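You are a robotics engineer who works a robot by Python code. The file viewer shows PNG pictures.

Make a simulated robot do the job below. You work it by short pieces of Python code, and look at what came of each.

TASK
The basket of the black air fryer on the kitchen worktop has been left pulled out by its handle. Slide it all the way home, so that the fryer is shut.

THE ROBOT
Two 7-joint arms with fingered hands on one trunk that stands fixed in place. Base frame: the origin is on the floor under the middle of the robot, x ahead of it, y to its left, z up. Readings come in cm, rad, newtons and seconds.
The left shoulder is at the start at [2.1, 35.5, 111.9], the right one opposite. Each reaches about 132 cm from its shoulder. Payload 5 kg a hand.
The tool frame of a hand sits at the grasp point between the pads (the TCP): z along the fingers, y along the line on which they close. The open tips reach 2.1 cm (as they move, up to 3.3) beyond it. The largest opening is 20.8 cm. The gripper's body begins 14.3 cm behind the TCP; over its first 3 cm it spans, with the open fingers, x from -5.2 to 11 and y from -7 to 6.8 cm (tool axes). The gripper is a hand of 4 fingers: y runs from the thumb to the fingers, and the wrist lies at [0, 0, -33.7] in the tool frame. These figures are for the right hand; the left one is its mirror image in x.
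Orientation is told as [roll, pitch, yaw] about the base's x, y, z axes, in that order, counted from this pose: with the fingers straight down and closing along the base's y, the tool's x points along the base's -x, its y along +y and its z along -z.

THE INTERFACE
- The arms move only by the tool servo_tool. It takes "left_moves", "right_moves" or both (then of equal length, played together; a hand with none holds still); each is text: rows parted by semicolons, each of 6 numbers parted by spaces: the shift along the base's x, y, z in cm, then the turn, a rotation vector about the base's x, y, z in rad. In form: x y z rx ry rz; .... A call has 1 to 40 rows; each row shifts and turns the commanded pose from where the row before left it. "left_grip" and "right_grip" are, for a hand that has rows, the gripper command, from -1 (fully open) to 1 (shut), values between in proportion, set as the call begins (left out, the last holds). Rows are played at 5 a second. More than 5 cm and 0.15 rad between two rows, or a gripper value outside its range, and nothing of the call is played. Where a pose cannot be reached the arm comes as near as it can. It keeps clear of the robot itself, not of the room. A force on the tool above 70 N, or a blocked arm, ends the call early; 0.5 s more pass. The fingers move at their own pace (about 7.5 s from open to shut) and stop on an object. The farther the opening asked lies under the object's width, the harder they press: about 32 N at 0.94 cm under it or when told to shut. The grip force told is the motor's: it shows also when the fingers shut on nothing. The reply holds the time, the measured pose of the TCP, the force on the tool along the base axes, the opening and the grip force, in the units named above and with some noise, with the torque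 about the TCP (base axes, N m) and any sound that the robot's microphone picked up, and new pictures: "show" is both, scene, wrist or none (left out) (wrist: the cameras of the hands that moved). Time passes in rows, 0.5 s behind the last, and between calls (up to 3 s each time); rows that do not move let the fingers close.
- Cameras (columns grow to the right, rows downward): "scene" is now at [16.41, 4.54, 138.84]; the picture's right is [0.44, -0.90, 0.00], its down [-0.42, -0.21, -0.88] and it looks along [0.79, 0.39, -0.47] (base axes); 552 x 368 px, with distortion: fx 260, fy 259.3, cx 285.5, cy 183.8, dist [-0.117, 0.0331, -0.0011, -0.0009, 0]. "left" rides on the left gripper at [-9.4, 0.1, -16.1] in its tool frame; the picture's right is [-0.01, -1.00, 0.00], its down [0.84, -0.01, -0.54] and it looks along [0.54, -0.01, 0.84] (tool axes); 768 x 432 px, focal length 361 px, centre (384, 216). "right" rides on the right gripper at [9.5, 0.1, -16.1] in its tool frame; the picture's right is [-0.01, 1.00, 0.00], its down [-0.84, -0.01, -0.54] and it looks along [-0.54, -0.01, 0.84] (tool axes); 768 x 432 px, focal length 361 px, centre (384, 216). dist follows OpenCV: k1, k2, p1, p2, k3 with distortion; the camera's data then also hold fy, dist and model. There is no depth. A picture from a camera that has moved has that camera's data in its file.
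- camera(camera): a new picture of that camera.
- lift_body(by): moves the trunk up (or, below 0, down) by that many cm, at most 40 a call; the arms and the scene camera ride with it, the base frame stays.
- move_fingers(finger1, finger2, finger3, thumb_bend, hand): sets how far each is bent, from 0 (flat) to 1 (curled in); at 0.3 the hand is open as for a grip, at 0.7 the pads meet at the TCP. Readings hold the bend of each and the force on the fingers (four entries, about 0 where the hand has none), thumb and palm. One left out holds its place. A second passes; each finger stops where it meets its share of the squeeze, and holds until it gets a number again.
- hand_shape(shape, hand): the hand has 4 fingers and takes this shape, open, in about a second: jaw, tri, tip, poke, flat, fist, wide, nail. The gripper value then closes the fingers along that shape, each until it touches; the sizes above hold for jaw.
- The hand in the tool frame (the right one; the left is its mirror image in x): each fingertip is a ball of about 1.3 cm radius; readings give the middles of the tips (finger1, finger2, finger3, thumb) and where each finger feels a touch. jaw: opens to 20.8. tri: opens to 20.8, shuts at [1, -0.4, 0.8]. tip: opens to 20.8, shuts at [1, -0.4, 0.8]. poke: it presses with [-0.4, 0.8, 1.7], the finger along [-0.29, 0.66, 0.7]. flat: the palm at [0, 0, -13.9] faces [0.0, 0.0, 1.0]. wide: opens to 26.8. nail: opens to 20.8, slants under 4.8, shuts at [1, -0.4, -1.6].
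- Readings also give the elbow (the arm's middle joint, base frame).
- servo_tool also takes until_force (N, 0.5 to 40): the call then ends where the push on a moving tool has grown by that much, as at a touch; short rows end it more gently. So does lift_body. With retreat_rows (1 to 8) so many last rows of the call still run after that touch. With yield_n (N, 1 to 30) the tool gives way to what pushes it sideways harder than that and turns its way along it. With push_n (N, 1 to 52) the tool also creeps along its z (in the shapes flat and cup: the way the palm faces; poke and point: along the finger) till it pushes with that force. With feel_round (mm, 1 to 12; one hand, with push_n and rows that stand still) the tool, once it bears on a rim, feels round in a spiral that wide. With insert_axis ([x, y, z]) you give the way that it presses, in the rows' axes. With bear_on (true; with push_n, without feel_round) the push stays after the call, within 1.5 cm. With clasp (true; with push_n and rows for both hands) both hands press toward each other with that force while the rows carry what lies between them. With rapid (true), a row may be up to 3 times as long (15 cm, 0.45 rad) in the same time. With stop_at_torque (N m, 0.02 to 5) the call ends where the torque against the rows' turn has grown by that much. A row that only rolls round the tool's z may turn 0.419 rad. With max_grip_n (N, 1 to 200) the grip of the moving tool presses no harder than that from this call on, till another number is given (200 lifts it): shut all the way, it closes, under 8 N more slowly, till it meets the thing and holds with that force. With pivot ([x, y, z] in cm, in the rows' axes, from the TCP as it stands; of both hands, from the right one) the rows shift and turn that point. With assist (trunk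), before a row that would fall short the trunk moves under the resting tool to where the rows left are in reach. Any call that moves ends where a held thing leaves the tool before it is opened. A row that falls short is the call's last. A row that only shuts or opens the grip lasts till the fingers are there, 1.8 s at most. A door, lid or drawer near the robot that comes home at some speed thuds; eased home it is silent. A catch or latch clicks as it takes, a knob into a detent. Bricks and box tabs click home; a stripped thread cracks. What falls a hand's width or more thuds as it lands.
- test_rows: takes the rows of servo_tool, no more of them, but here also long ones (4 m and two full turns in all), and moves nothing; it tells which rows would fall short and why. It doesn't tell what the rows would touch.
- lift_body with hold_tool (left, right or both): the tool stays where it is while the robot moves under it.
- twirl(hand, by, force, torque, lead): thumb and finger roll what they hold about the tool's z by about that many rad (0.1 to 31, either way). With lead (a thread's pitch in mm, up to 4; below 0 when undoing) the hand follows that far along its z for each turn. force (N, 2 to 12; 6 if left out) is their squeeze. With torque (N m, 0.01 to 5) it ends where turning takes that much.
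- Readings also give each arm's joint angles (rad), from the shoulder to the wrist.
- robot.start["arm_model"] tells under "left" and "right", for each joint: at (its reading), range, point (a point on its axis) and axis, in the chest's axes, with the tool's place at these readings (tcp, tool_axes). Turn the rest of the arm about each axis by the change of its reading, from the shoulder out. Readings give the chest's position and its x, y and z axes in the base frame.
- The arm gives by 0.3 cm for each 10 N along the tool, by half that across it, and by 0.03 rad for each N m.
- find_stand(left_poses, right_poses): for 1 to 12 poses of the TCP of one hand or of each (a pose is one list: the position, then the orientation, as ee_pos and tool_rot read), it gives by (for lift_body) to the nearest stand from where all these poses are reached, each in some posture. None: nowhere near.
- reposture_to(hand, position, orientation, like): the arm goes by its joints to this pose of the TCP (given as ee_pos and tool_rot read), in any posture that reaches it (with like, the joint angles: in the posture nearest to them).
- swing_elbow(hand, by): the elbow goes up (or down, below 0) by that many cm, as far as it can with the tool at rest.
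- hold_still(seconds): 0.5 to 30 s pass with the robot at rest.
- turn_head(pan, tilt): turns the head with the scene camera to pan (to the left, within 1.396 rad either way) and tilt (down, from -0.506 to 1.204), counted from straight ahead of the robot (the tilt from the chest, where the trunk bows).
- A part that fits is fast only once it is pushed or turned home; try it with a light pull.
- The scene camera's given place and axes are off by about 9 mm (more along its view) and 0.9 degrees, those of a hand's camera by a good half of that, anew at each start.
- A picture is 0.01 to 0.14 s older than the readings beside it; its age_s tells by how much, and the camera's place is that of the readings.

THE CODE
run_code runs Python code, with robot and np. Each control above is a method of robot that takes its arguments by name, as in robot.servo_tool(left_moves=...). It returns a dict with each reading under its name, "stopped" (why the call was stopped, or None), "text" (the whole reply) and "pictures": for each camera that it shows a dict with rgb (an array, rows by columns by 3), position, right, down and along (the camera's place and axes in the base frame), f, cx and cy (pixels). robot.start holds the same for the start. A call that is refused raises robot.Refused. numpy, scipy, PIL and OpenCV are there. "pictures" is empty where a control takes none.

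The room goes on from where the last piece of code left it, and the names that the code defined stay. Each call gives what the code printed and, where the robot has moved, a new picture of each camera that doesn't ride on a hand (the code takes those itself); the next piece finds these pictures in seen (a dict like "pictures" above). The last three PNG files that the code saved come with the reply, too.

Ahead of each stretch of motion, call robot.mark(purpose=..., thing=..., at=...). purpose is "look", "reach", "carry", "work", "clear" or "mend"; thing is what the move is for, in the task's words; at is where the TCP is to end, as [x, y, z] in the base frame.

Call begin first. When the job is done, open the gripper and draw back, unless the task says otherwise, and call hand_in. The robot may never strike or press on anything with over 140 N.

Request:
begin()

```text
The code runs in /workdir/runs/start0.
time_s: 0.0
left_ee_pos: [46.09, 33.74, 114.44]
left_tool_rot: [-0.001, -0.001, 0.311]
left_wrist_force: [-0.1, 0.8, -0.2]
left_torque: [-0.02, -0.02, 0.0]
left_gripper_width: 20.76
left_grip_force: 0.1
left_shape: jaw
left_bend: [0.3, 0.3, 0.3, 0.3]
left_finger forces: [0.0, 0.0, 0.1, 0.0, 0.1, 0.1]
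left_fingertips: [[-2.93, 11.62, 0.81], [2.87, 11.73, 0.78], [2.85, -11.77, 0.84], [-2.9, -11.68, 0.85]]
left_joint angles: [-0.192, 2.429, 0.7, 2.056, -0.67, 1.456, -0.426]
left_elbow: [12.79, 67.06, 150.54]
right_ee_pos: [67.45, -0.12, 120.87]
right_tool_rot: [-0.001, 0.001, 0.308]
right_wrist_force: [0.1, -0.4, -0.7]
right_torque: [-0.01, -0.04, 0.0]
right_gripper_width: 20.78
right_grip_force: 0.0
right_shape: jaw
right_bend: [0.3, 0.3, 0.3, 0.3]
right_finger forces: [0.0, 0.0, 0.0, 0.0, 0.0, 0.0]
right_fingertips: [[2.91, 11.53, 0.91], [-2.88, 11.6, 0.87], [-2.9, -11.61, 0.87], [2.86, -11.72, 0.8]]
right_joint angles: [2.14, 0.134, -1.546, 1.173, -1.079, 1.866, 2.382]
right_elbow: [45.23, -38.83, 139.34]
trunk travel left (down, up): [-49.7, 12.4]
chest position: [0.16, -0.07, 111.97]
chest axes: [[1.0, 0.0, -0.0051], [0.0, 1.0, 0.0], [0.0051, 0.0, 1.0]]
head pan, tilt: [0.459, 0.49]
at 0 s; pictures: scene
```

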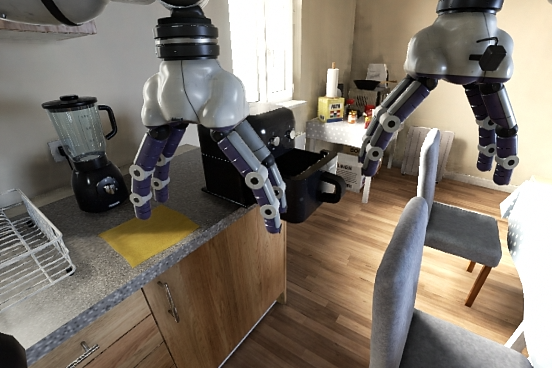

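```python
from PIL import Image
import cv2
print(robot.start.keys())
P={}
for c in ['scene','left','right']:
    r=robot.camera(camera=c)
    p=r['pictures'][c]; P[c]=p
    print(c,{k:v for k,v in p.items() if k!='rgb'})
    im=Image.fromarray(p['rgb'])
    if c=='scene':
        im=im.crop((170,80,380,250)).resize((1260,1020),Image.BICUBIC)
    im.save(c+'.png')
print(robot.start['arm_model'])
```

```text
dict_keys(['stopped', 'text', 'time_s', 'left_ee_pos', 'left_tool_rot', 'left_wrist_force', 'left_torque', 'left_gripper_width', 'left_grip_force', 'left_shape', 'left_bend', 'left_finger forces', 'left_fingertips', 'left_joint angles', 'left_elbow', 'right_ee_pos', 'right_tool_rot', 'right_wrist_force', 'right_torque', 'right_gripper_width', 'right_grip_force', 'right_shape', 'right_bend', 'right_finger forces', 'right_fingertips', 'right_joint angles', 'right_elbow', 'trunk travel left (down, up)', 'chest position', 'chest axes', 'head pan, tilt', 'pictures', 'arm_model'])
scene {'position': array([ 16.41,   4.54, 138.84]), 'right': array([ 0.4431, -0.8965,  0.    ]), 'down': array([-0.4229, -0.209 , -0.8817]), 'along': array([ 0.7905,  0.3907, -0.4717]), 'f': 260.0, 'cx': 285.5, 'cy': 183.8, 'fy': 259.3, 'dist': array([-0.117 ,  0.0331, -0.0011, -0.0009,  0.    ]), 'model': 'radial', 'age_s': 0.024}
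left {'position': array([ 55.13,  36.71, 130.5 ]), 'right': array([ 0.3204, -0.9473,  0.0013]), 'down': array([-0.799 , -0.2695,  0.5375]), 'along': array([-0.5089, -0.1733, -0.8433]), 'f': 360.9, 'cx': 384.0, 'cy': 216.0, 'age_s': 0.043}
right {'position': array([ 58.45,  -2.84, 136.96]), 'right': array([-0.2903,  0.9569, -0.0011]), 'down': array([0.8057, 0.2451, 0.5393]), 'along': array([ 0.5163,  0.1556, -0.8422]), 'f': 360.9, 'cx': 384.0, 'cy': 216.0, 'age_s': 0.023}
{'left': {'at': [-0.19251, 2.42897, 0.69953, 2.0567, -0.67038, 1.4556, -0.42551], 'range': [[-1.15192, 2.96706], [-0.40143, 2.56563], [-2.56563, 2.56563], [0.03491, 2.51327], [-2.86234, 2.86234], [-2.00713, 2.00713], [-3.00197, 3.00197]], 'point': [[2.0, 26.86, 0.0], [2.0, 35.53, 0.0], [4.22, 45.53, 11.35], [12.48, 67.04, 38.84], [24.45, 57.26, 40.07], [45.81, 33.72, 36.52], [45.84, 33.72, 31.02]], 'axis': [[0.0, -1.0, 0.0], [0.9815, 0.0, -0.1914], [-0.1448, -0.6538, -0.7427], [0.5361, 0.579, -0.6142], [-0.6677, 0.7361, 0.111], [0.741, 0.6715, 0.0041], [-0.0057, 0.0002, 1.0]], 'slides': [False, False, False, False, False, False, False], 'tcp': [46.0, 33.71, 2.81], 'tool_axes': [[-0.9521, -0.3057, -0.0054], [-0.3057, 0.9521, -0.0019], [0.0057, -0.0002, -1.0]]}, 'right': {'at': [2.14047, 0.13439, -1.54584, 1.17304, -1.07792, 1.86523, 2.38185], 'range': [[-1.15192, 2.96706], [-0.40143, 2.56563], [-2.56563, 2.56563], [0.03491, 2.51327], [-2.86234, 2.86234], [-2.00713, 2.00713], [-3.00197, 3.00197]], 'point': [[2.0, -26.86, 0.0], [2.0, -35.53, 0.0], [14.76, -37.58, 8.17], [44.9, -38.67, 27.58], [53.86, -27.59, 33.69], [67.13, -0.03, 43.06], [67.16, -0.03, 37.56]], 'axis': [[0.0, -1.0, 0.0], [0.5393, 0.0, -0.8421], [0.8346, -0.1339, 0.5344], [-0.5419, -0.0248, 0.8401], [0.4148, 0.8615, 0.2929], [-0.9004, 0.4351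, -0.0047], [0.0055, 0.0005, -1.0]], 'slides': [False, False, False, False, False, False, False], 'tcp': [67.31, -0.02, 9.34], 'tool_axes': [[-0.9524, -0.3047, -0.0054], [-0.3047, 0.9525, -0.0012], [0.0055, 0.0005, -1.0]]}}
at 0 s; pictures: scene.png, left.png, right.png
```

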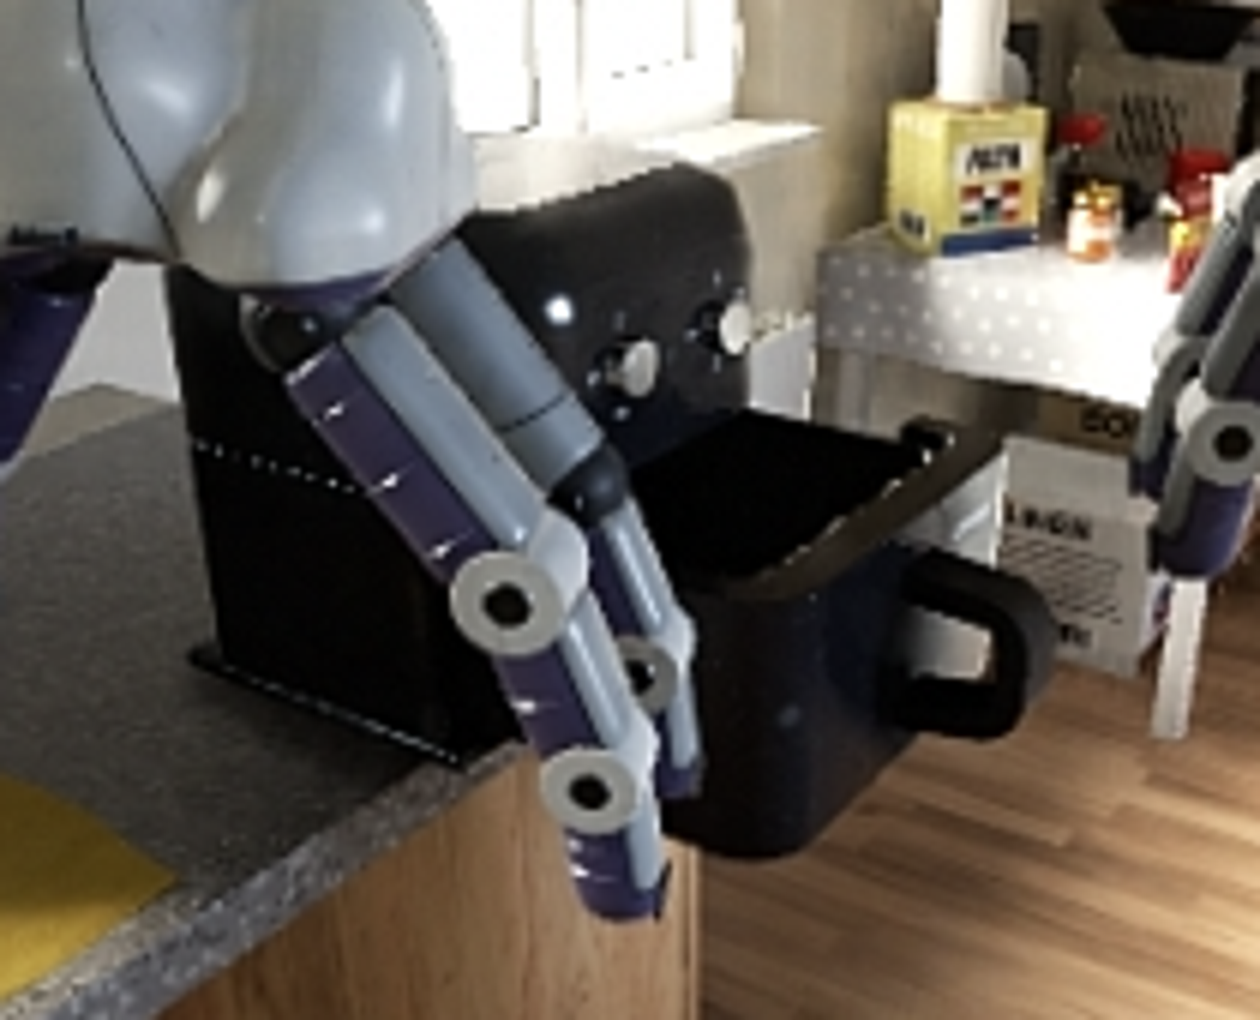

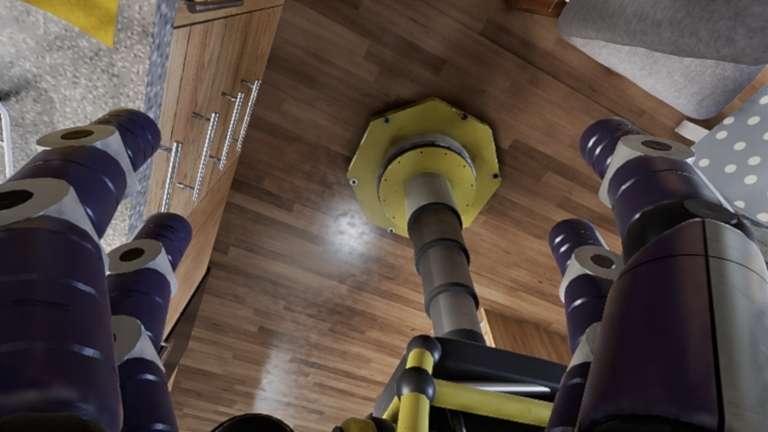

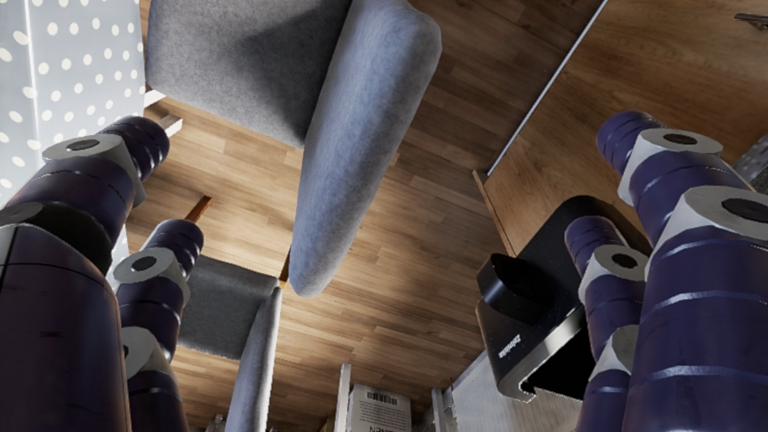

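```python
from PIL import ImageDraw
def zoom(p,box,s,name,g=0.55,step=10):
    a=(255*(p['rgb']/255.)**g).astype(np.uint8)
    im=Image.fromarray(a).crop(box).resize(((box[2]-box[0])*s,(box[3]-box[1])*s),Image.BICUBIC)
    d=ImageDraw.Draw(im)
    for x in range((box[0]//step+1)*step,box[2],step):
        X=(x-box[0]+.5)*s; d.line([(X,0),(X,8)],fill='red'); d.text((X-8,10),str(x),fill='red')
    for y in range((box[1]//step+1)*step,box[3],step):
        Y=(y-box[1]+.5)*s; d.line([(0,Y),(8,Y)],fill='red'); d.text((10,Y-5),str(y),fill='red')
    im.save(name); return im
def avg(c,n=8):
    ps=[robot.camera(camera=c)['pictures'][c] for i in range(n)]
    p=dict(ps[-1]); p['rgb']=np.mean([q['rgb'].astype(float) for q in ps],0); return p
S0=avg('scene'); R0=avg('right'); L0=P['left']
zoom(S0,(240,95,360,235),8,'s.png')
zoom(R0,(450,170,680,432),4,'r.png')
zoom(S0,(0,0,552,368),2,'sf.png',g=0.7,step=20)
def ray(p,u,v):
    if 'dist' in p:
        K=np.array([[p['f'],0,p['cx']],[0,p['fy'],p['cy']],[0,0,1]])
        x,y=cv2.undistortPointsIter(np.array([[[u,v]]],float),K,np.array(p['dist']),None,None,(3,100,1e-9))[0,0]
    else: x,y=(u-p['cx'])/p['f'],(v-p['cy'])/p['f']
    d=x*p['right']+y*p['down']+p['along']; return np.array(p['position']),d/np.linalg.norm(d)
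def onz(p,u,v,z):
    o,d=ray(p,u,v); return o+d*(z-o[2])/d[2]
def tri(*obs):
    A=np.zeros((3,3));b=np.zeros(3);rs=[ray(*o) for o in obs]
    for o,d in rs:
        M=np.eye(3)-np.outer(d,d);A+=M;b+=M@o
    x=np.linalg.solve(A,b); return x.round(2),[round(float(np.linalg.norm(np.cross(x-o,d))),2) for o,d in rs]
def proj(p,X):
    d=np.array(X,float)-p['position'];x,y=d@p['right']/(d@p['along']),d@p['down']/(d@p['along'])
    if 'dist' in p:
        k1,k2,p1,p2,k3=p['dist'];r2=x*x+y*y;f=1+k1*r2+k2*r2*r2
        x,y=x*f+2*p1*x*y+p2*(r2+2*x*x),y*f+p1*(r2+2*y*y)+2*p2*x*y
        return np.array([p['cx']+p['f']*x,p['cy']+p['fy']*y])
    return np.array([p['cx']+p['f']*x,p['cy']+p['f']*y])
```

```text
at 0 s; pictures: s.png, r.png, sf.png
```

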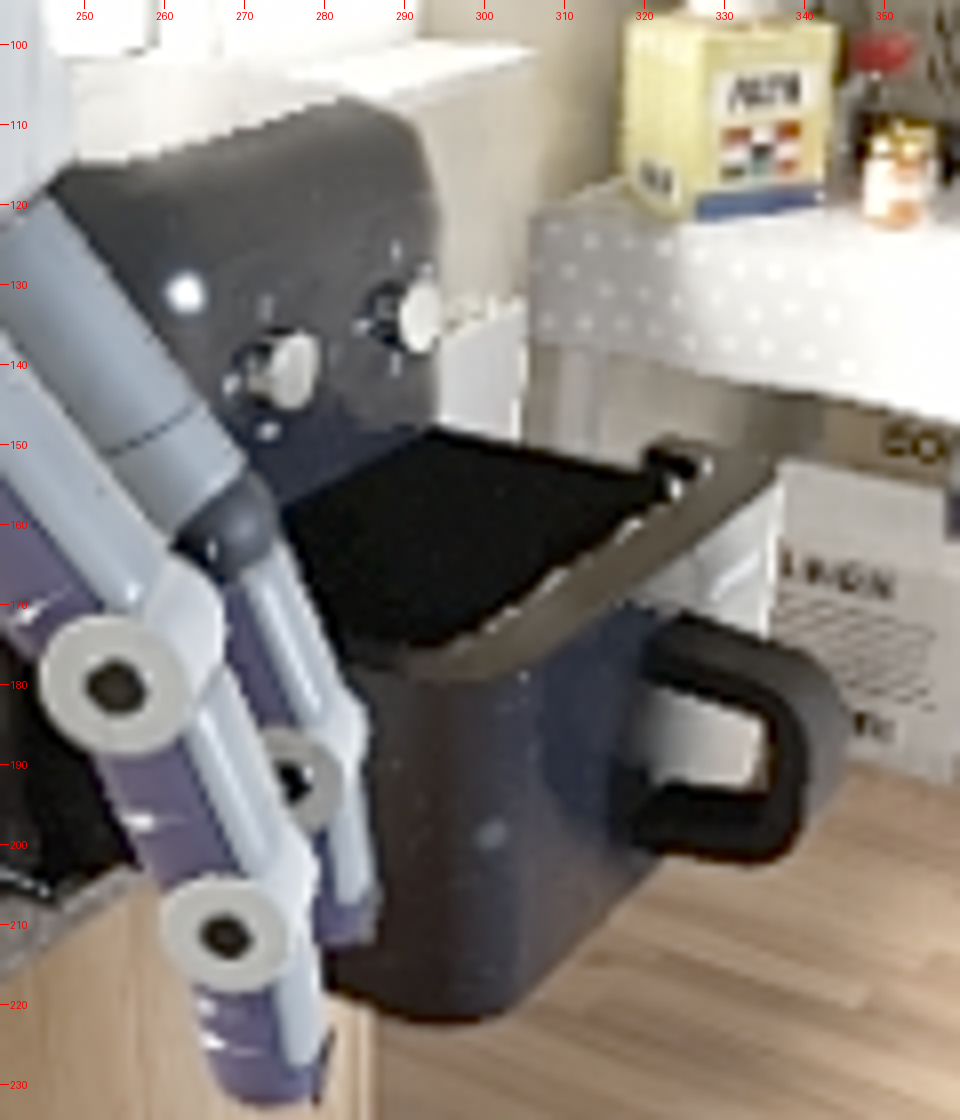

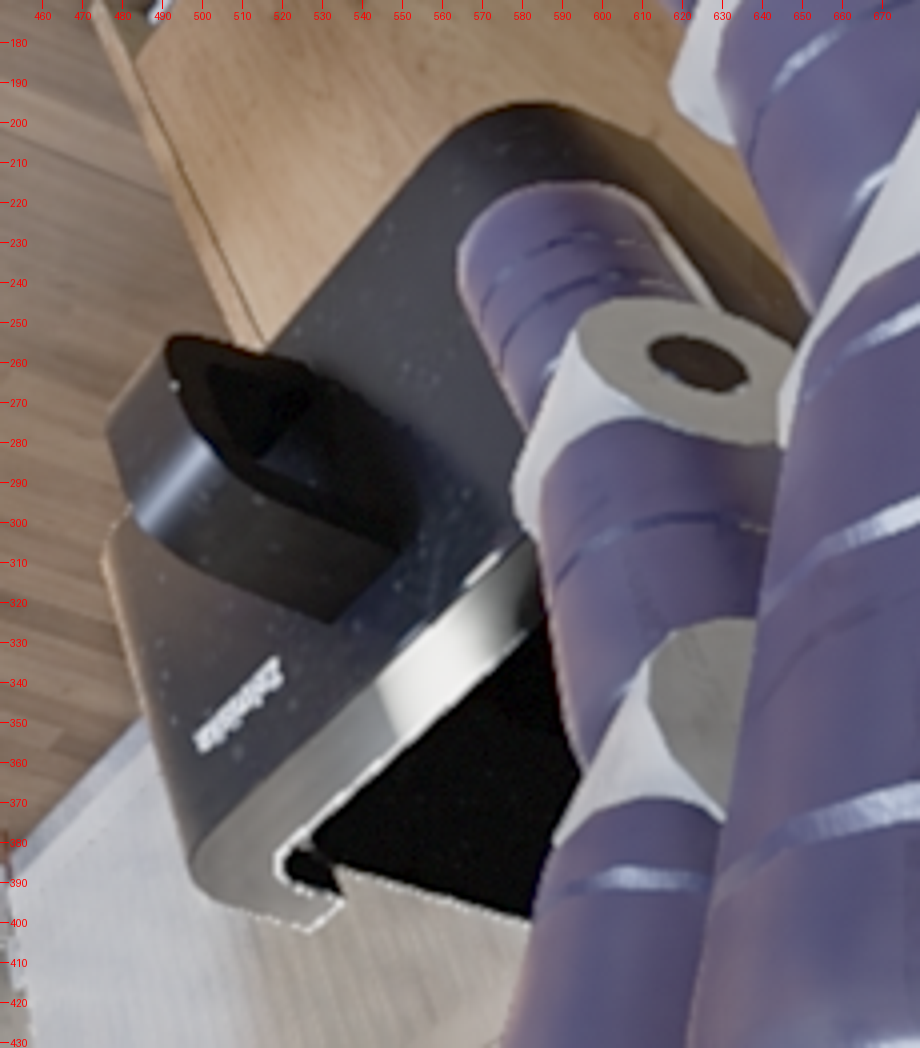

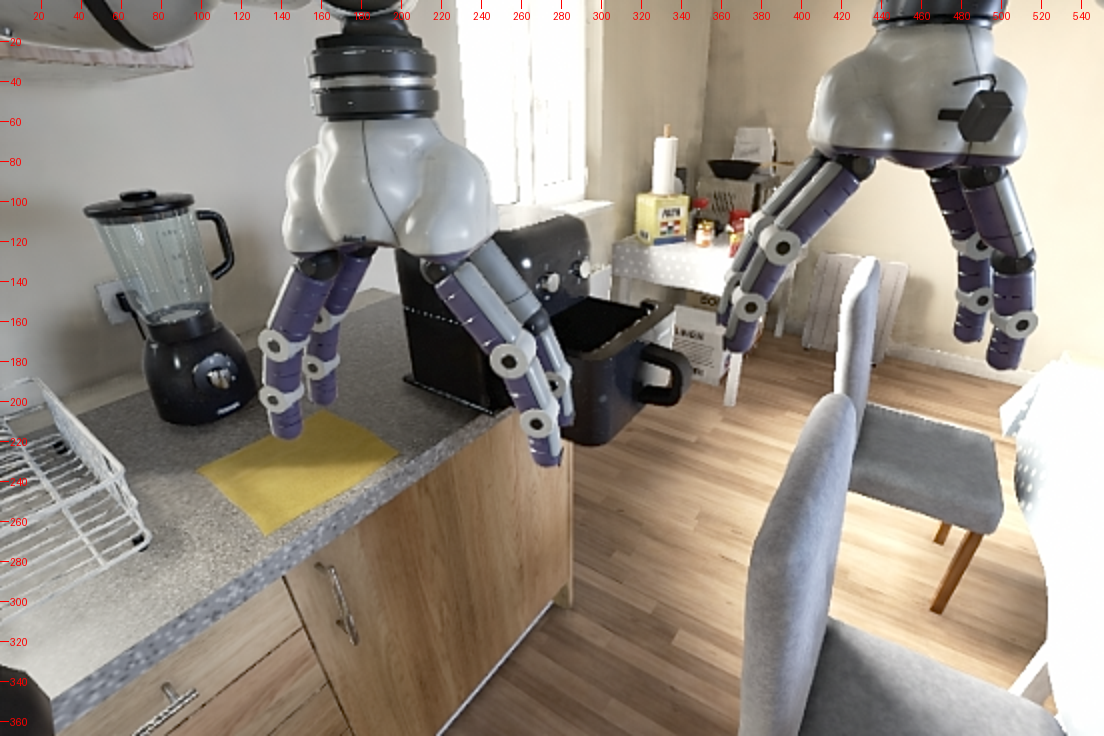

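```python
np.set_printoptions(precision=2,suppress=True)
for n,a,b in [('h top near root',(320,174.5),(549.5,306.5)),('h top far root',(325.5,171),(532,325)),('panel far rear',(323,149),(526,402)),('h low outer near',(338,200),(493,254)),('logo',(331.5,166.5),(509,346)),('cab foot',(277,301),(488,174)),('chair top far',(419,197),(308,295))]:
    print(n,tri((S0,*a),(R0,*b)))
for z in [102,104,106,108]:
    print('z',z)
    a,b=onz(R0,503,378,z),onz(R0,580,304,z); print(' R front top edge',a,b,np.degrees(np.arctan2(*(a-b)[1::-1])))
    a,b=onz(S0,336,155.5,z),onz(S0,306,177.5,z); print(' S front top edge',a,b,np.degrees(np.arctan2(*(a-b)[1::-1])))
    a,b=onz(R0,528,378,z),onz(R0,585,325,z); print(' R inner edge',a,b,np.degrees(np.arctan2(*(a-b)[1::-1])))
    a,b=onz(R0,581,399,z),onz(R0,534,386,z); print(' R far wall',a,b,np.degrees(np.arctan2(*(a-b)[1::-1])))
    a,b=onz(S0,294,147.7,z),onz(S0,320,153,z); print(' S far wall',a,b,np.degrees(np.arctan2(*(a-b)[1::-1])))
    a,b=onz(S0,293,148,z),onz(S0,275,158,z); print(' S opening top',a,b,np.degrees(np.arctan2(*(a-b)[1::-1])))
for z in [86,88,90,92]:
    a,b=onz(S0,254,204,z),onz(S0,30,349,z); print(z,'counter edge',a,b,np.degrees(np.arctan2(*(a-b)[1::-1])))
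    a,b=onz(S0,202,190,z),onz(S0,246,208,z); print(z,'fryer side',a,b,np.degrees(np.arctan2(*(a-b)[1::-1])))
print('cloth corner',tri((S0,134,267),(L0,112,47)))
```

```text
h top near root (array([ 85.25,  27.  , 104.16]), [0.42, 0.42])
h top far root (array([ 89.  ,  26.55, 104.01]), [0.58, 0.58])
panel far rear (array([101.94,  31.95, 106.31]), [0.64, 0.64])
h low outer near (array([84.06, 20.35, 97.39]), [0.44, 0.44])
logo (array([ 94.4 ,  26.19, 103.44]), [0.55, 0.55])
cab foot (array([110.08,  57.79,  -2.39]), [1.3, 1.3])
chair top far (array([102.04,  -3.01,  94.81]), [0.66, 0.66])
z 102
 R front top edge [103.99  30.99 102.  ] [ 85.73  33.29 102.  ] -7.1587376996680705
 S front top edge [107.15  27.97 102.  ] [ 84.79  31.13 102.  ] -8.061254790068071
 R inner edge [102.82  34.85 102.  ] [ 89.2   36.37 102.  ] -6.369538606248911
 R far wall [105.51  46.42 102.  ] [104.49  36.88 102.  ] 83.89719278046702
 S far wall [107.69  45.79 102.  ] [106.84  34.3  102.  ] 85.7662108695622
 S opening top [107.19  46.01 102.  ] [ 94.59  47.51 102.  ] -6.786399113643261
z 104
 R front top edge [101.39  29.06 104.  ] [ 84.17  31.22 104.  ] -7.158737699668039
 S front top edge [102.22  26.69 104.  ] [ 81.08  29.69 104.  ] -8.061254790068082
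 R inner edge [100.28  32.69 104.  ] [ 87.44  34.13 104.  ] -6.369538606248869
 R far wall [102.82  43.6  104.  ] [101.86  34.61 104.  ] 83.89719278046701
 S far wall [102.74  43.55 104.  ] [101.93  32.69 104.  ] 85.76621086956213
 S opening top [102.26  43.76 104.  ] [ 90.35  45.18 104.  ] -6.78639911364327
z 106
 R front top edge [ 98.78  27.12 106.  ] [ 82.61  29.15 106.  ] -7.158737699668073
 S front top edge [ 97.3   25.42 106.  ] [ 77.37  28.25 106.  ] -8.061254790068062
 R inner edge [ 97.74  30.54 106.  ] [ 85.68  31.88 106.  ] -6.369538606248889
 R far wall [100.12  40.78 106.  ] [ 99.22  32.34 106.  ] 83.89719278046692
 S far wall [ 97.78  41.31 106.  ] [ 97.02  31.07 106.  ] 85.76621086956222
 S opening top [ 97.33  41.51 106.  ] [ 86.1   42.84 106.  ] -6.786399113643288
z 108
 R front top edge [ 96.18  25.19 108.  ] [ 81.05  27.09 108.  ] -7.158737699668058
 S front top edge [ 92.37  24.15 108.  ] [ 73.65  26.8  108.  ] -8.06125479006807
 R inner edge [ 95.2   28.38 108.  ] [ 83.92  29.64 108.  ] -6.369538606248904
 R far wall [ 97.43  37.97 108.  ] [ 96.59  30.06 108.  ] 83.89719278046702
 S far wall [ 92.83  39.07 108.  ] [ 92.11  29.46 108.  ] 85.76621086956214
 S opening top [ 92.41  39.26 108.  ] [ 81.86  40.51 108.  ] -6.786399113643269
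86 counter edge [85.19 51.78 86.  ] [16.64 63.27 86.  ] -9.520014128976785
86 fryer side [84.59 77.06 86.  ] [81.55 52.94 86.  ] 82.80564242009835
88 counter edge [82.59 49.99 88.  ] [16.63 61.05 88.  ] -9.520014128976781
88 fryer side [82.01 74.32 88.  ] [79.08 51.11 88.  ] 82.80564242009837
90 counter edge [79.99 48.2  90.  ] [16.62 58.83 90.  ] -9.520014128976785
90 fryer side [79.43 71.57 90.  ] [76.62 49.28 90.  ] 82.80564242009835
92 counter edge [77.38 46.41 92.  ] [16.61 56.6  92.  ] -9.520014128976772
92 fryer side [76.85 68.83 92.  ] [74.15 47.45 92.  ] 82.80564242009835
cloth corner (array([40.96, 61.86, 88.52]), [0.38, 0.38])
at 0 s; pictures: none, as the robot has not moved
```

```python
from scipy.spatial.transform import Rotation as Rot
az=np.radians(83.0); D=np.array([np.cos(az),np.sin(az),0]); A=np.array([np.sin(az),-np.cos(az),0]); Z=np.array([0,0,1.])
def onpl(p,u,v,x0,n):
    o,d=ray(p,u,v); return o+d*((np.array(x0)-o)@n)/(d@n)
x0=np.array([85.25,27,104.16])
for uv in [(320,174.5),(333,179),(338,183),(340,189),(339.5,196),(337,200.5),(333,202),(320,200)]:
    X=onpl(S0,*uv,x0,A); print('S',uv,X,round((X-x0)@D,2))
for uv in [(549.5,306.5),(515,292),(503,282),(494,268),(491,257),(495,253),(526,261)]:
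    X=onpl(R0,*uv,x0,A); print('R',uv,X,round((X-x0)@D,2))
print('chair',onz(R0,420,20,95),onz(R0,360,160,95),onz(R0,308,290,95))
print('knobs',[onpl(S0,*uv,[88,40.3,0],D) for uv in [(276.5,141),(292,134)]])
R00=np.diag([-1.,1,-1])
def Rm(rpy): return Rot.from_euler('xyz',rpy).as_matrix()@R00
Rs=Rm(robot.start['right_tool_rot']); ps=np.array(robot.start['right_ee_pos'])
rv=A*np.radians(50)
Rt=Rot.from_rotvec(rv).as_matrix()@Rs
print('finger dir',Rt@np.array([-.29,.66,.7]),'z',Rt[:,2])
H=np.array([86.3,20.1,100.3])
pt=H-5*D-Rt@np.array([-.4,.8,1.7]); print(pt)
def fmt(rows): return '; '.join(' '.join('%.4f'%v for v in r) for r in rows)
print(robot.test_rows(right_moves=fmt([np.r_[pt-ps,rv],np.r_[22*D,0,0,0]]))['text'])
```

```text
S (320, 174.5) [ 85.22  26.74 103.82] -0.26
S (333, 179) [ 84.68  22.4  103.5 ] -4.64
S (338, 183) [ 84.48  20.7  102.63] -6.35
S (340, 189) [ 84.37  19.87 100.83] -7.18
S (339.5, 196) [84.36 19.77 98.41] -7.28
S (337, 200.5) [84.44 20.41 96.58] -6.64
S (333, 202) [84.59 21.65 95.6 ] -5.39
S (320, 200) [85.14 26.11 94.83] -0.9
R (549.5, 306.5) [ 85.28  27.23 104.53] 0.23
R (515, 292) [ 84.66  22.19 104.05] -4.84
R (503, 282) [ 84.49  20.82 102.85] -6.23
R (494, 268) [ 84.41  20.2  100.45] -6.85
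R (491, 257) [84.44 20.43 98.04] -6.62
R (495, 253) [84.58 21.51 96.6 ] -5.53
R (526, 261) [85.27 27.19 95.57] 0.19
chair [60.29  1.52 95.  ] [77.06 -0.4  95.  ] [101.06  -2.59  95.  ]
knobs [array([ 83.62,  40.84, 112.93]), array([ 92.53,  39.74, 112.84])]
finger dir [0.11 0.99 0.1 ] z [ 0.09  0.76 -0.64]
[ 85.43  13.28 100.71]
every row is in reach
right fingertips at the last pose, as now bent (base frame): [[81.5, 42.8, 107.3], [86.9, 43.7, 109.2], [94.9, 29.0, 93.0], [89.5, 28.0, 91.1]]
at 0 s; pictures: scene
```

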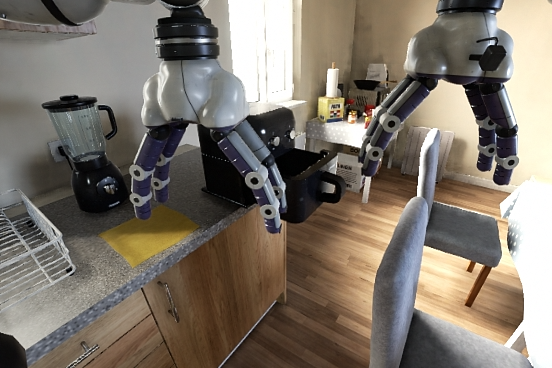

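```python
H=np.array([86.25,19.8,99.7])
robot.mark(purpose='reach',thing='handle of the air fryer basket',at=[85.5,14.0,100.2])
r=robot.hand_shape(shape='poke',hand='right')
def rep(r):
    print('stopped',r['stopped'])
    for l in r['text'].split('\n'):
        if not l.startswith('left_'): print(l)
rep(r)
S1=avg('scene',4); zoom(S1,(340,0,552,210),4,'s.png',g=0.8)
R1=avg('right',2); zoom(R1,(0,0,768,432),1,'r.png',g=0.7,step=50)
```

```text
stopped None
time_s: 1.6
right_ee_pos: [67.45, -0.12, 120.9]
right_tool_rot: [0.001, -0.002, 0.311]
right_wrist_force: [-0.3, -0.1, -0.1]
right_torque: [0.01, 0.03, -0.01]
right_gripper_width: 0.01
right_grip_force: 0.1
right_shape: poke
right_bend: [0.79, 0.8, 0.8, 0.27]
right_finger forces: [0.1, 0.1, 0.0, 0.0, 0.0, 0.0]
right_fingertips: [[2.92, 1.68, -4.76], [-2.89, 1.69, -4.89], [-2.89, -1.62, -4.93], [0.16, -0.19, 0.66]]
right_joint angles: [2.142, 0.134, -1.546, 1.173, -1.079, 1.864, 2.382]
right_elbow: [45.3, -38.69, 139.14]
trunk travel left (down, up): [-49.7, 12.4]
chest position: [0.16, -0.07, 111.97]
chest axes: [[1.0, 0.0, -0.0051], [0.0, 1.0, 0.0], [0.0051, 0.0, 1.0]]
head pan, tilt: [0.459, 0.49]
at 2 s; pictures: scene, s.png, r.png
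```

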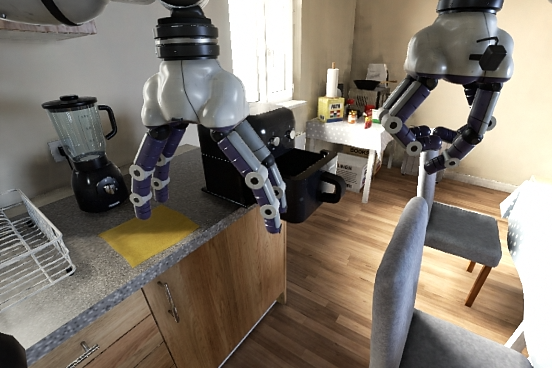

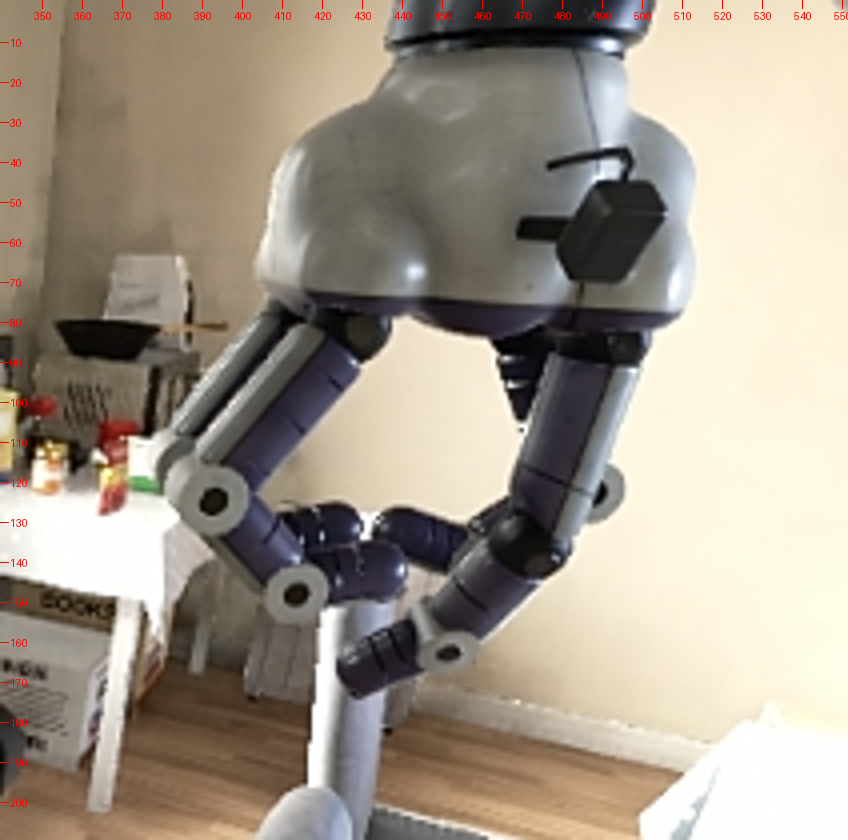

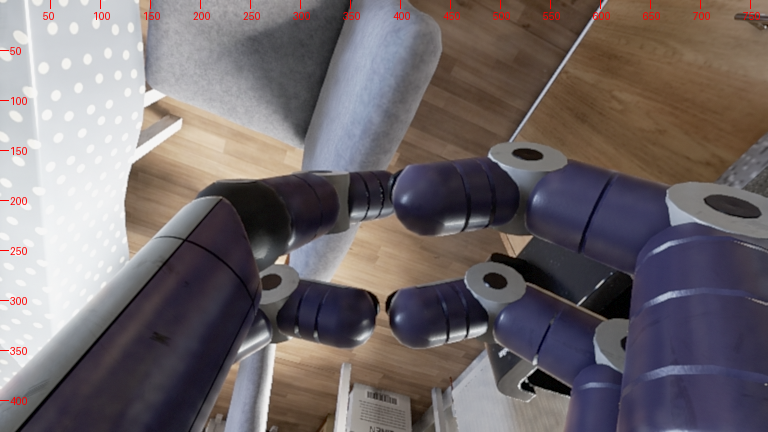

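```python
ps=np.array(r['right_ee_pos']); Rs=Rm(r['right_tool_rot'])
tipT=np.array([0.16,-0.19,0.7])
rv=A*np.radians(48); Rt=Rot.from_rotvec(rv).as_matrix()@Rs
pt=H-(3.5+1.3)*D-Rt@tipT+[0,0,0.2]
c=pt-6*D+np.array([-4,0,6.])
N=16; s=np.linspace(0,1,N+1); s=3*s**2-2*s**3
pts=np.array([(1-t)**2*ps+2*t*(1-t)*c+t*t*pt for t in s])
rows=[np.r_[pts[i+1]-pts[i],rv*(s[i+1]-s[i])] for i in range(N)]
print(pt,max(np.linalg.norm(x[:3]) for x in rows))
t=robot.test_rows(right_moves=fmt(rows)); print(t['text'])
if 'every row is in reach' in t['text']:
    robot.mark(purpose='reach',thing='handle of the air fryer basket',at=[float(v) for v in pt])
    r=robot.servo_tool(right_moves=fmt(rows)); rep(r)
    S2=avg('scene',6); zoom(S2,(250,95,430,235),6,'s.png')
    R2=avg('right',4); zoom(R2,(0,0,768,432),2,'r.png',g=0.6,step=50)
```

```text
[ 85.69  14.67 100.55] 3.1079032469993386
every row is in reach
right fingertips at the last pose, as now bent (base frame): [[82.0, 11.8, 104.0], [87.5, 12.7, 105.8], [88.6, 10.6, 103.6], [85.8, 15.1, 99.9]]
stopped None
time_s: 5.2
right_ee_pos: [85.67, 14.77, 100.51]
right_tool_rot: [0.786, -0.316, 0.176]
right_wrist_force: [-0.2, 0.8, 0.0]
right_torque: [0.0, 0.01, -0.06]
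right_gripper_width: 0.01
right_grip_force: 0.2
right_shape: poke
right_bend: [0.8, 0.81, 0.81, 0.31]
right_finger forces: [0.0, 0.0, 0.1, 0.0, 0.0, 0.0]
right_fingertips: [[2.88, 1.76, -5.34], [-2.92, 1.78, -5.27], [-2.9, -1.76, -5.31], [-0.03, -0.04, 0.85]]
right_joint angles: [1.63, 0.262, -1.424, 1.197, -1.141, 1.019, 2.112]
right_elbow: [52.21, -45.13, 115.19]
right joints allow a turn about the tool's z of: [1.745, -5.061]
trunk travel left (down, up): [-49.7, 12.4]
chest position: [0.15, -0.08, 111.99]
chest axes: [[1.0, 0.0, -0.0051], [0.0, 1.0, 0.0001], [0.0051, -0.0001, 1.0]]
head pan, tilt: [0.459, 0.49]
at 5 s; pictures: scene, s.png, r.png
```

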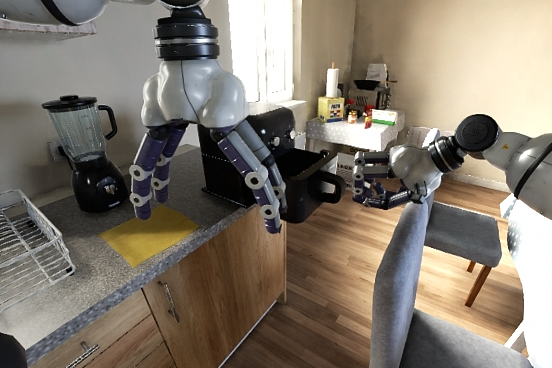

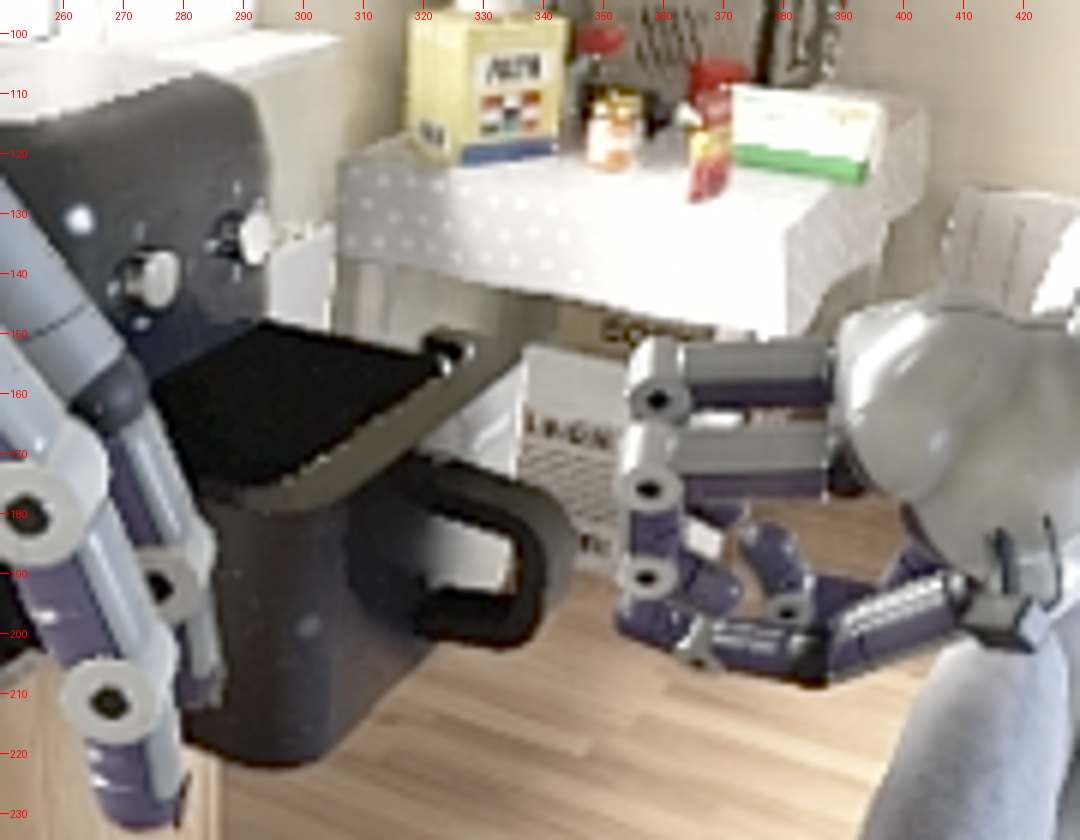

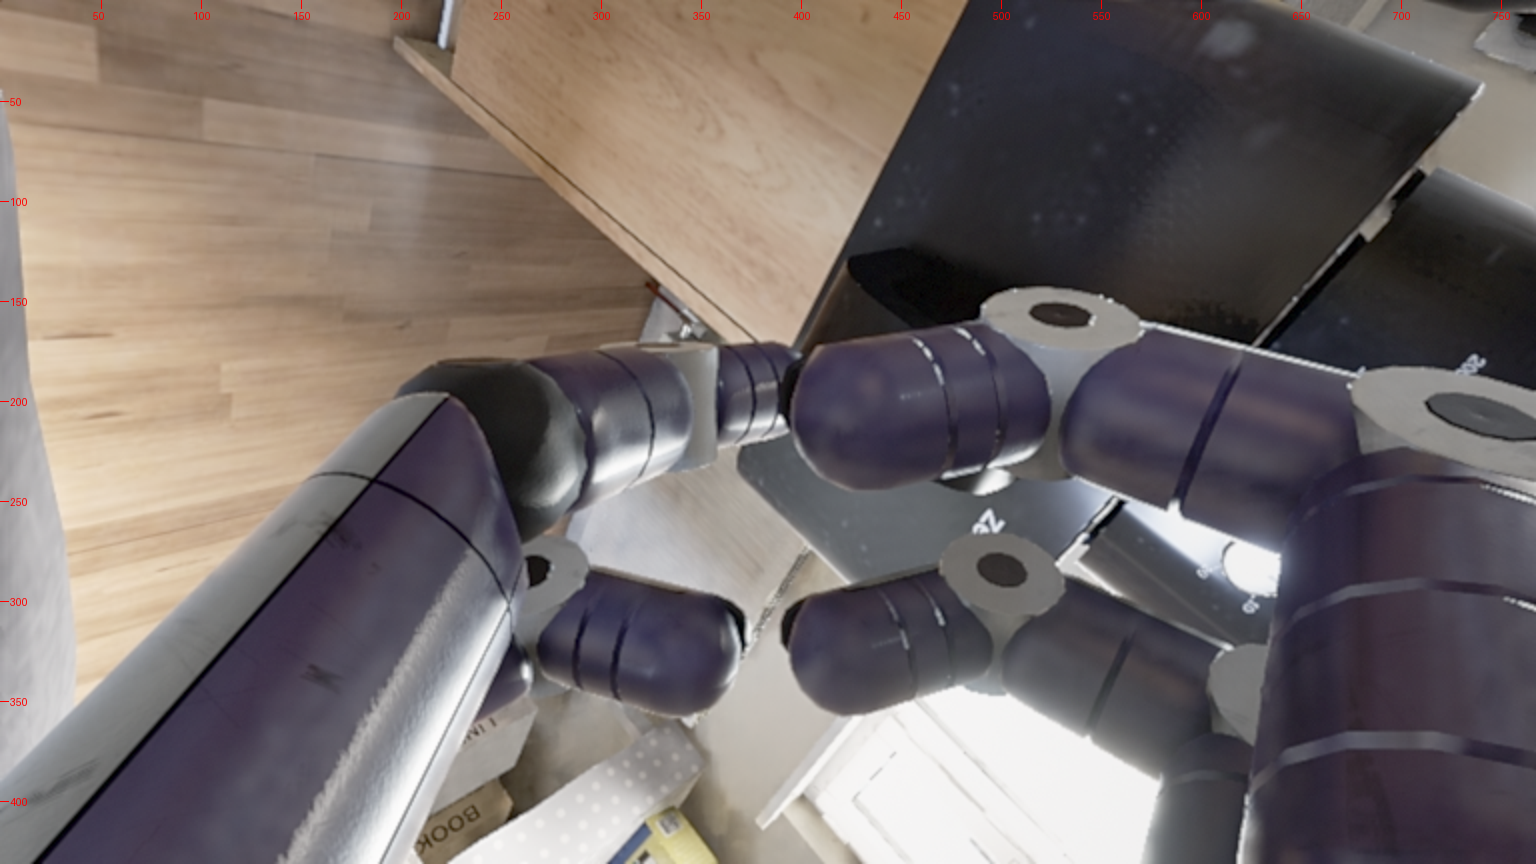

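```python
prof=[(0,104.2),(-4.75,103.8),(-6.3,102.7),(-7.0,100.7),(-7.0,98.3),(-6.4,96.9),(-5.4,96.1),(0,95.2)]
def hm(off=np.zeros(3),w=3.75):
    b=np.array([85.25,27,0])+off
    return [[b+d*D+z*Z+k*A for d,z in prof] for k in (0,w)]
def over(p,box,s,name,lines,g=0.45):
    im=zoom(p,box,s,name,g=g,step=10); d=ImageDraw.Draw(im)
    for L,col in zip(lines,['lime','cyan','yellow','red']):
        q=[tuple((proj(p,X)-box[:2]+.5)*s) for X in L]; d.line(q,fill=col)
        for x,y in q: d.ellipse([x-2,y-2,x+2,y+2],fill=col)
    im.save(name)
pn=np.array(r['right_ee_pos']); Rn=Rm(r['right_tool_rot']); tip=pn+Rn@np.array(r['right_fingertips'][3]); print(tip,R2['position'])
L=hm()+[[tip,tip+4.6*D]]
over(R2,(350,90,600,310),5,'r.png',L)
over(S2,(290,150,380,220),10,'s.png',L)
over(R0,(460,230,580,360),7,'r0.png',L)
print(tri((R0,518,337),(R2,498,258)))
```

```text
[85.79 15.37 99.92] [ 75.32   1.38 108.46]
(array([ 90.92,  25.57, 105.26]), [0.03, 0.03])
at 5 s; pictures: r.png, s.png, r0.png
```

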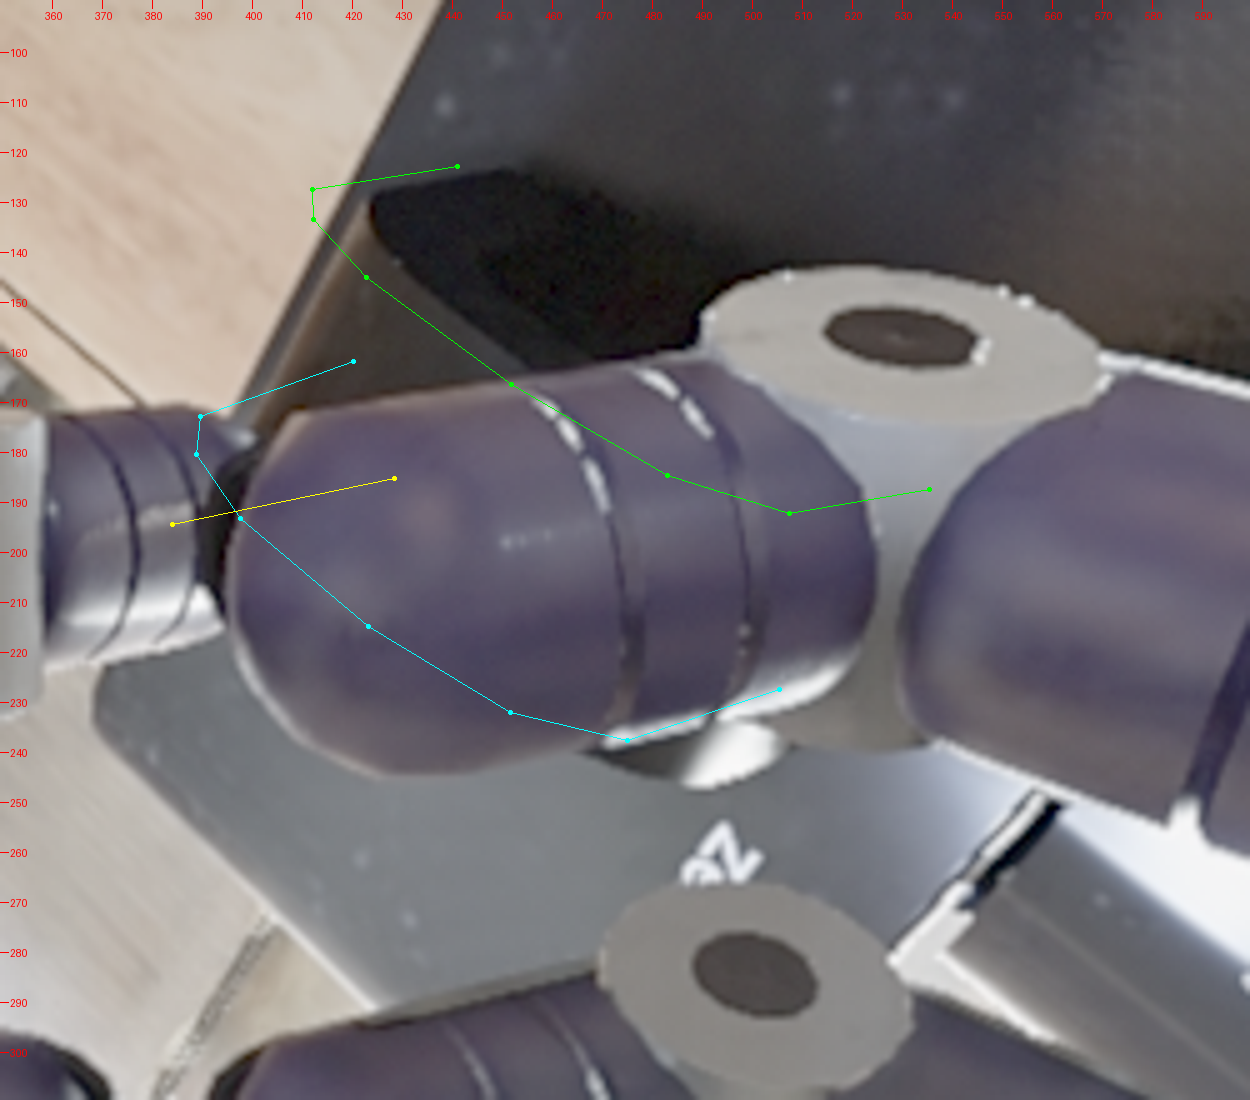

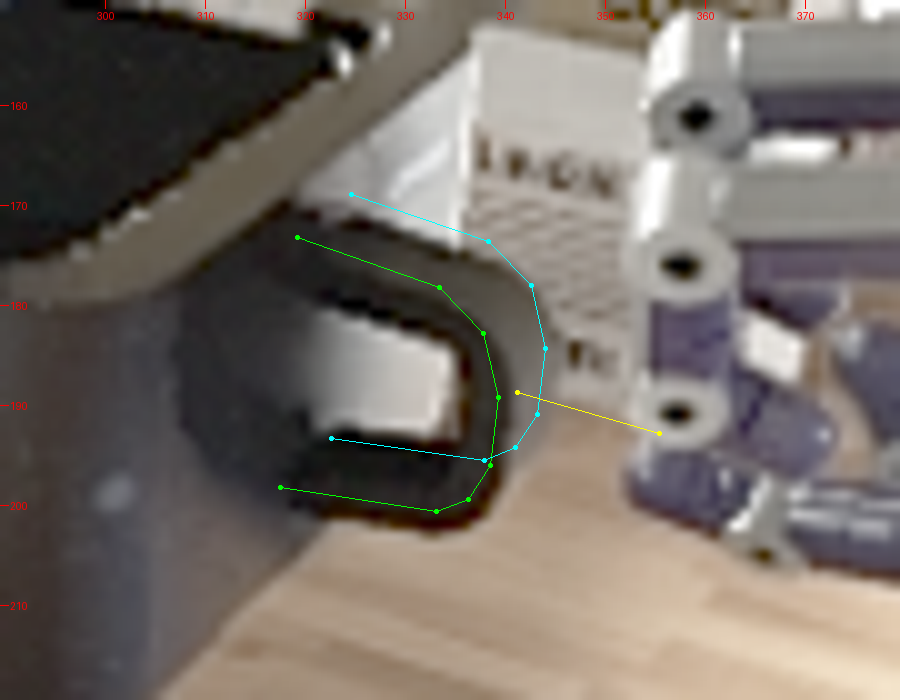

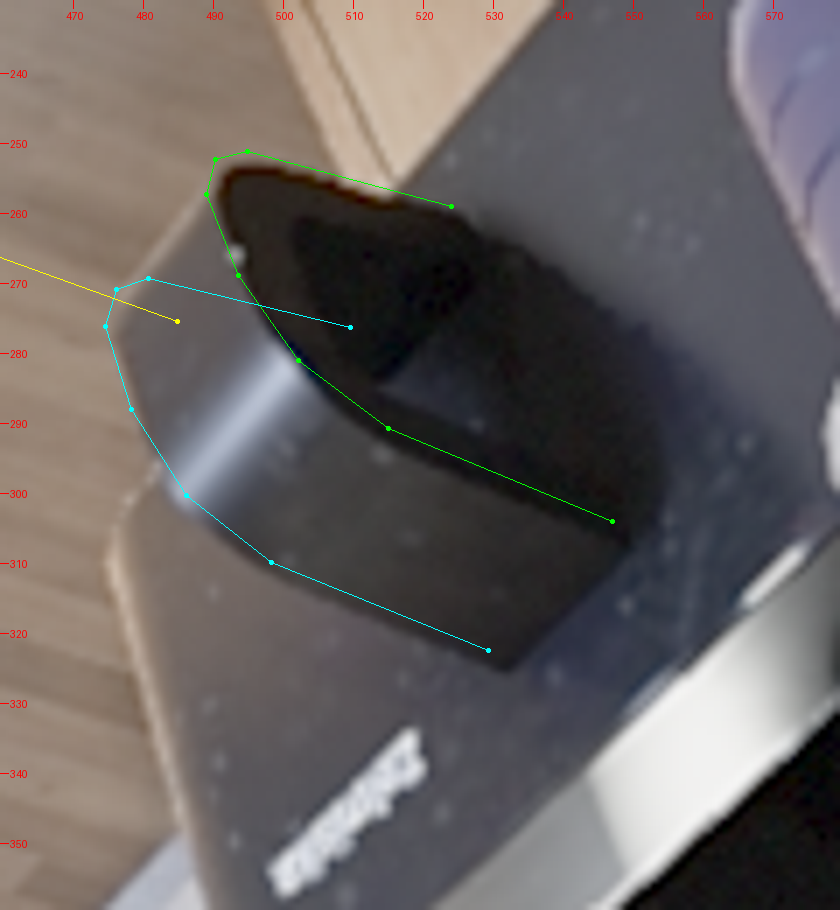

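```python
for n,a,b in [('far root',(532,325),(506,238)),('low corner',(493,254),(424,130)),('low mid',(514,258),(452,124)),('Z',(518,337),(498,258))]:
    X,e=tri((R0,*a),(R2,*b)); print(n,X,e,'lat',round((X-tip)@A,2),'fwd',round((X-tip)@D,2))
X,_=tri((R0,532,325),(R2,506,238))
for uv in [(549.5,306.5),(532,325)]:
    Y=onz(R0,*uv,X[2]); print(Y,(Y-tip)@A)
x1=onz(R0,549.5,306.5,X[2])
for uv in [(549.5,306.5),(515,292),(503,282),(494,268),(491,257),(495,253),(514,258)]:
    Y=onpl(R0,*uv,x1,A); print('R0',uv,Y,round((Y-tip)@D,2))
for uv in [(456,163),(440,151),(429,142),(424,134),(424,128),(451,123.5)]:
    Y=onpl(R2,*uv,x1,A); print('R2',uv,Y,round((Y-tip)@D,2))
# heading from basket edges in the near view
for nm,a,b,z in [('bottom',(482,0),(398,170),91),('top',(712,84),(628,170),107),('top2',(712,84),(557,248),107)]:
    p,q=onz(R2,*a,z),onz(R2,*b,z); print(nm,p,q,np.degrees(np.arctan2(*(q-p)[1::-1])))
p,q=onz(R0,558,207,91),onz(R0,517,254,91); print(p,q,np.degrees(np.arctan2(*(q-p)[1::-1])))
```

```text
far root [ 89.43  26.81 104.54] [0.36, 0.36] lat 2.22 fwd 11.79
low corner [83.95 20.65 97.67] [0.15, 0.15] lat -2.47 fwd 5.01
low mid [83.71 23.7  97.77] [0.12, 0.12] lat -3.08 fwd 8.01
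Z [ 90.92  25.57 105.26] [0.03, 0.03] lat 3.85 fwd 10.75
[ 85.27  27.22 104.54] -1.9618043025933556
[ 89.    26.83 104.54] 1.7915958824049245
R0 (549.5, 306.5) [ 85.27  27.22 104.54] 11.69
R0 (515, 292) [ 84.65  22.18 104.06] 6.62
R0 (503, 282) [ 84.48  20.81 102.86] 5.23
R0 (494, 268) [ 84.4   20.19 100.46] 4.61
R0 (491, 257) [84.43 20.42 98.05] 4.85
R0 (495, 253) [84.57 21.5  96.62] 5.94
R0 (514, 258) [84.99 24.92 96.02] 9.38
R2 (456, 163) [ 84.5   20.99 100.45] 5.42
R2 (440, 151) [84.51 21.04 99.07] 5.47
R2 (429, 142) [84.53 21.2  98.  ] 5.63
R2 (424, 134) [84.62 21.96 96.99] 6.39
R2 (424, 128) [84.76 23.08 96.17] 7.52
R2 (451, 123.5) [85.43 28.58 95.27] 13.06
bottom [76.82 32.46 91.  ] [93.61 30.72 91.  ] -5.905068019636609
top [ 77.68 206.39 107.  ] [ 93.27  80.33 107.  ] -82.94889364606468
top2 [ 77.68 206.39 107.  ] [106.76  64.83 107.  ] -78.39014617569558
[77.57 29.95 91.  ] [87.35 28.39 91.  ] -9.03803672703138
at 5 s; pictures: none, as the robot has not moved
```

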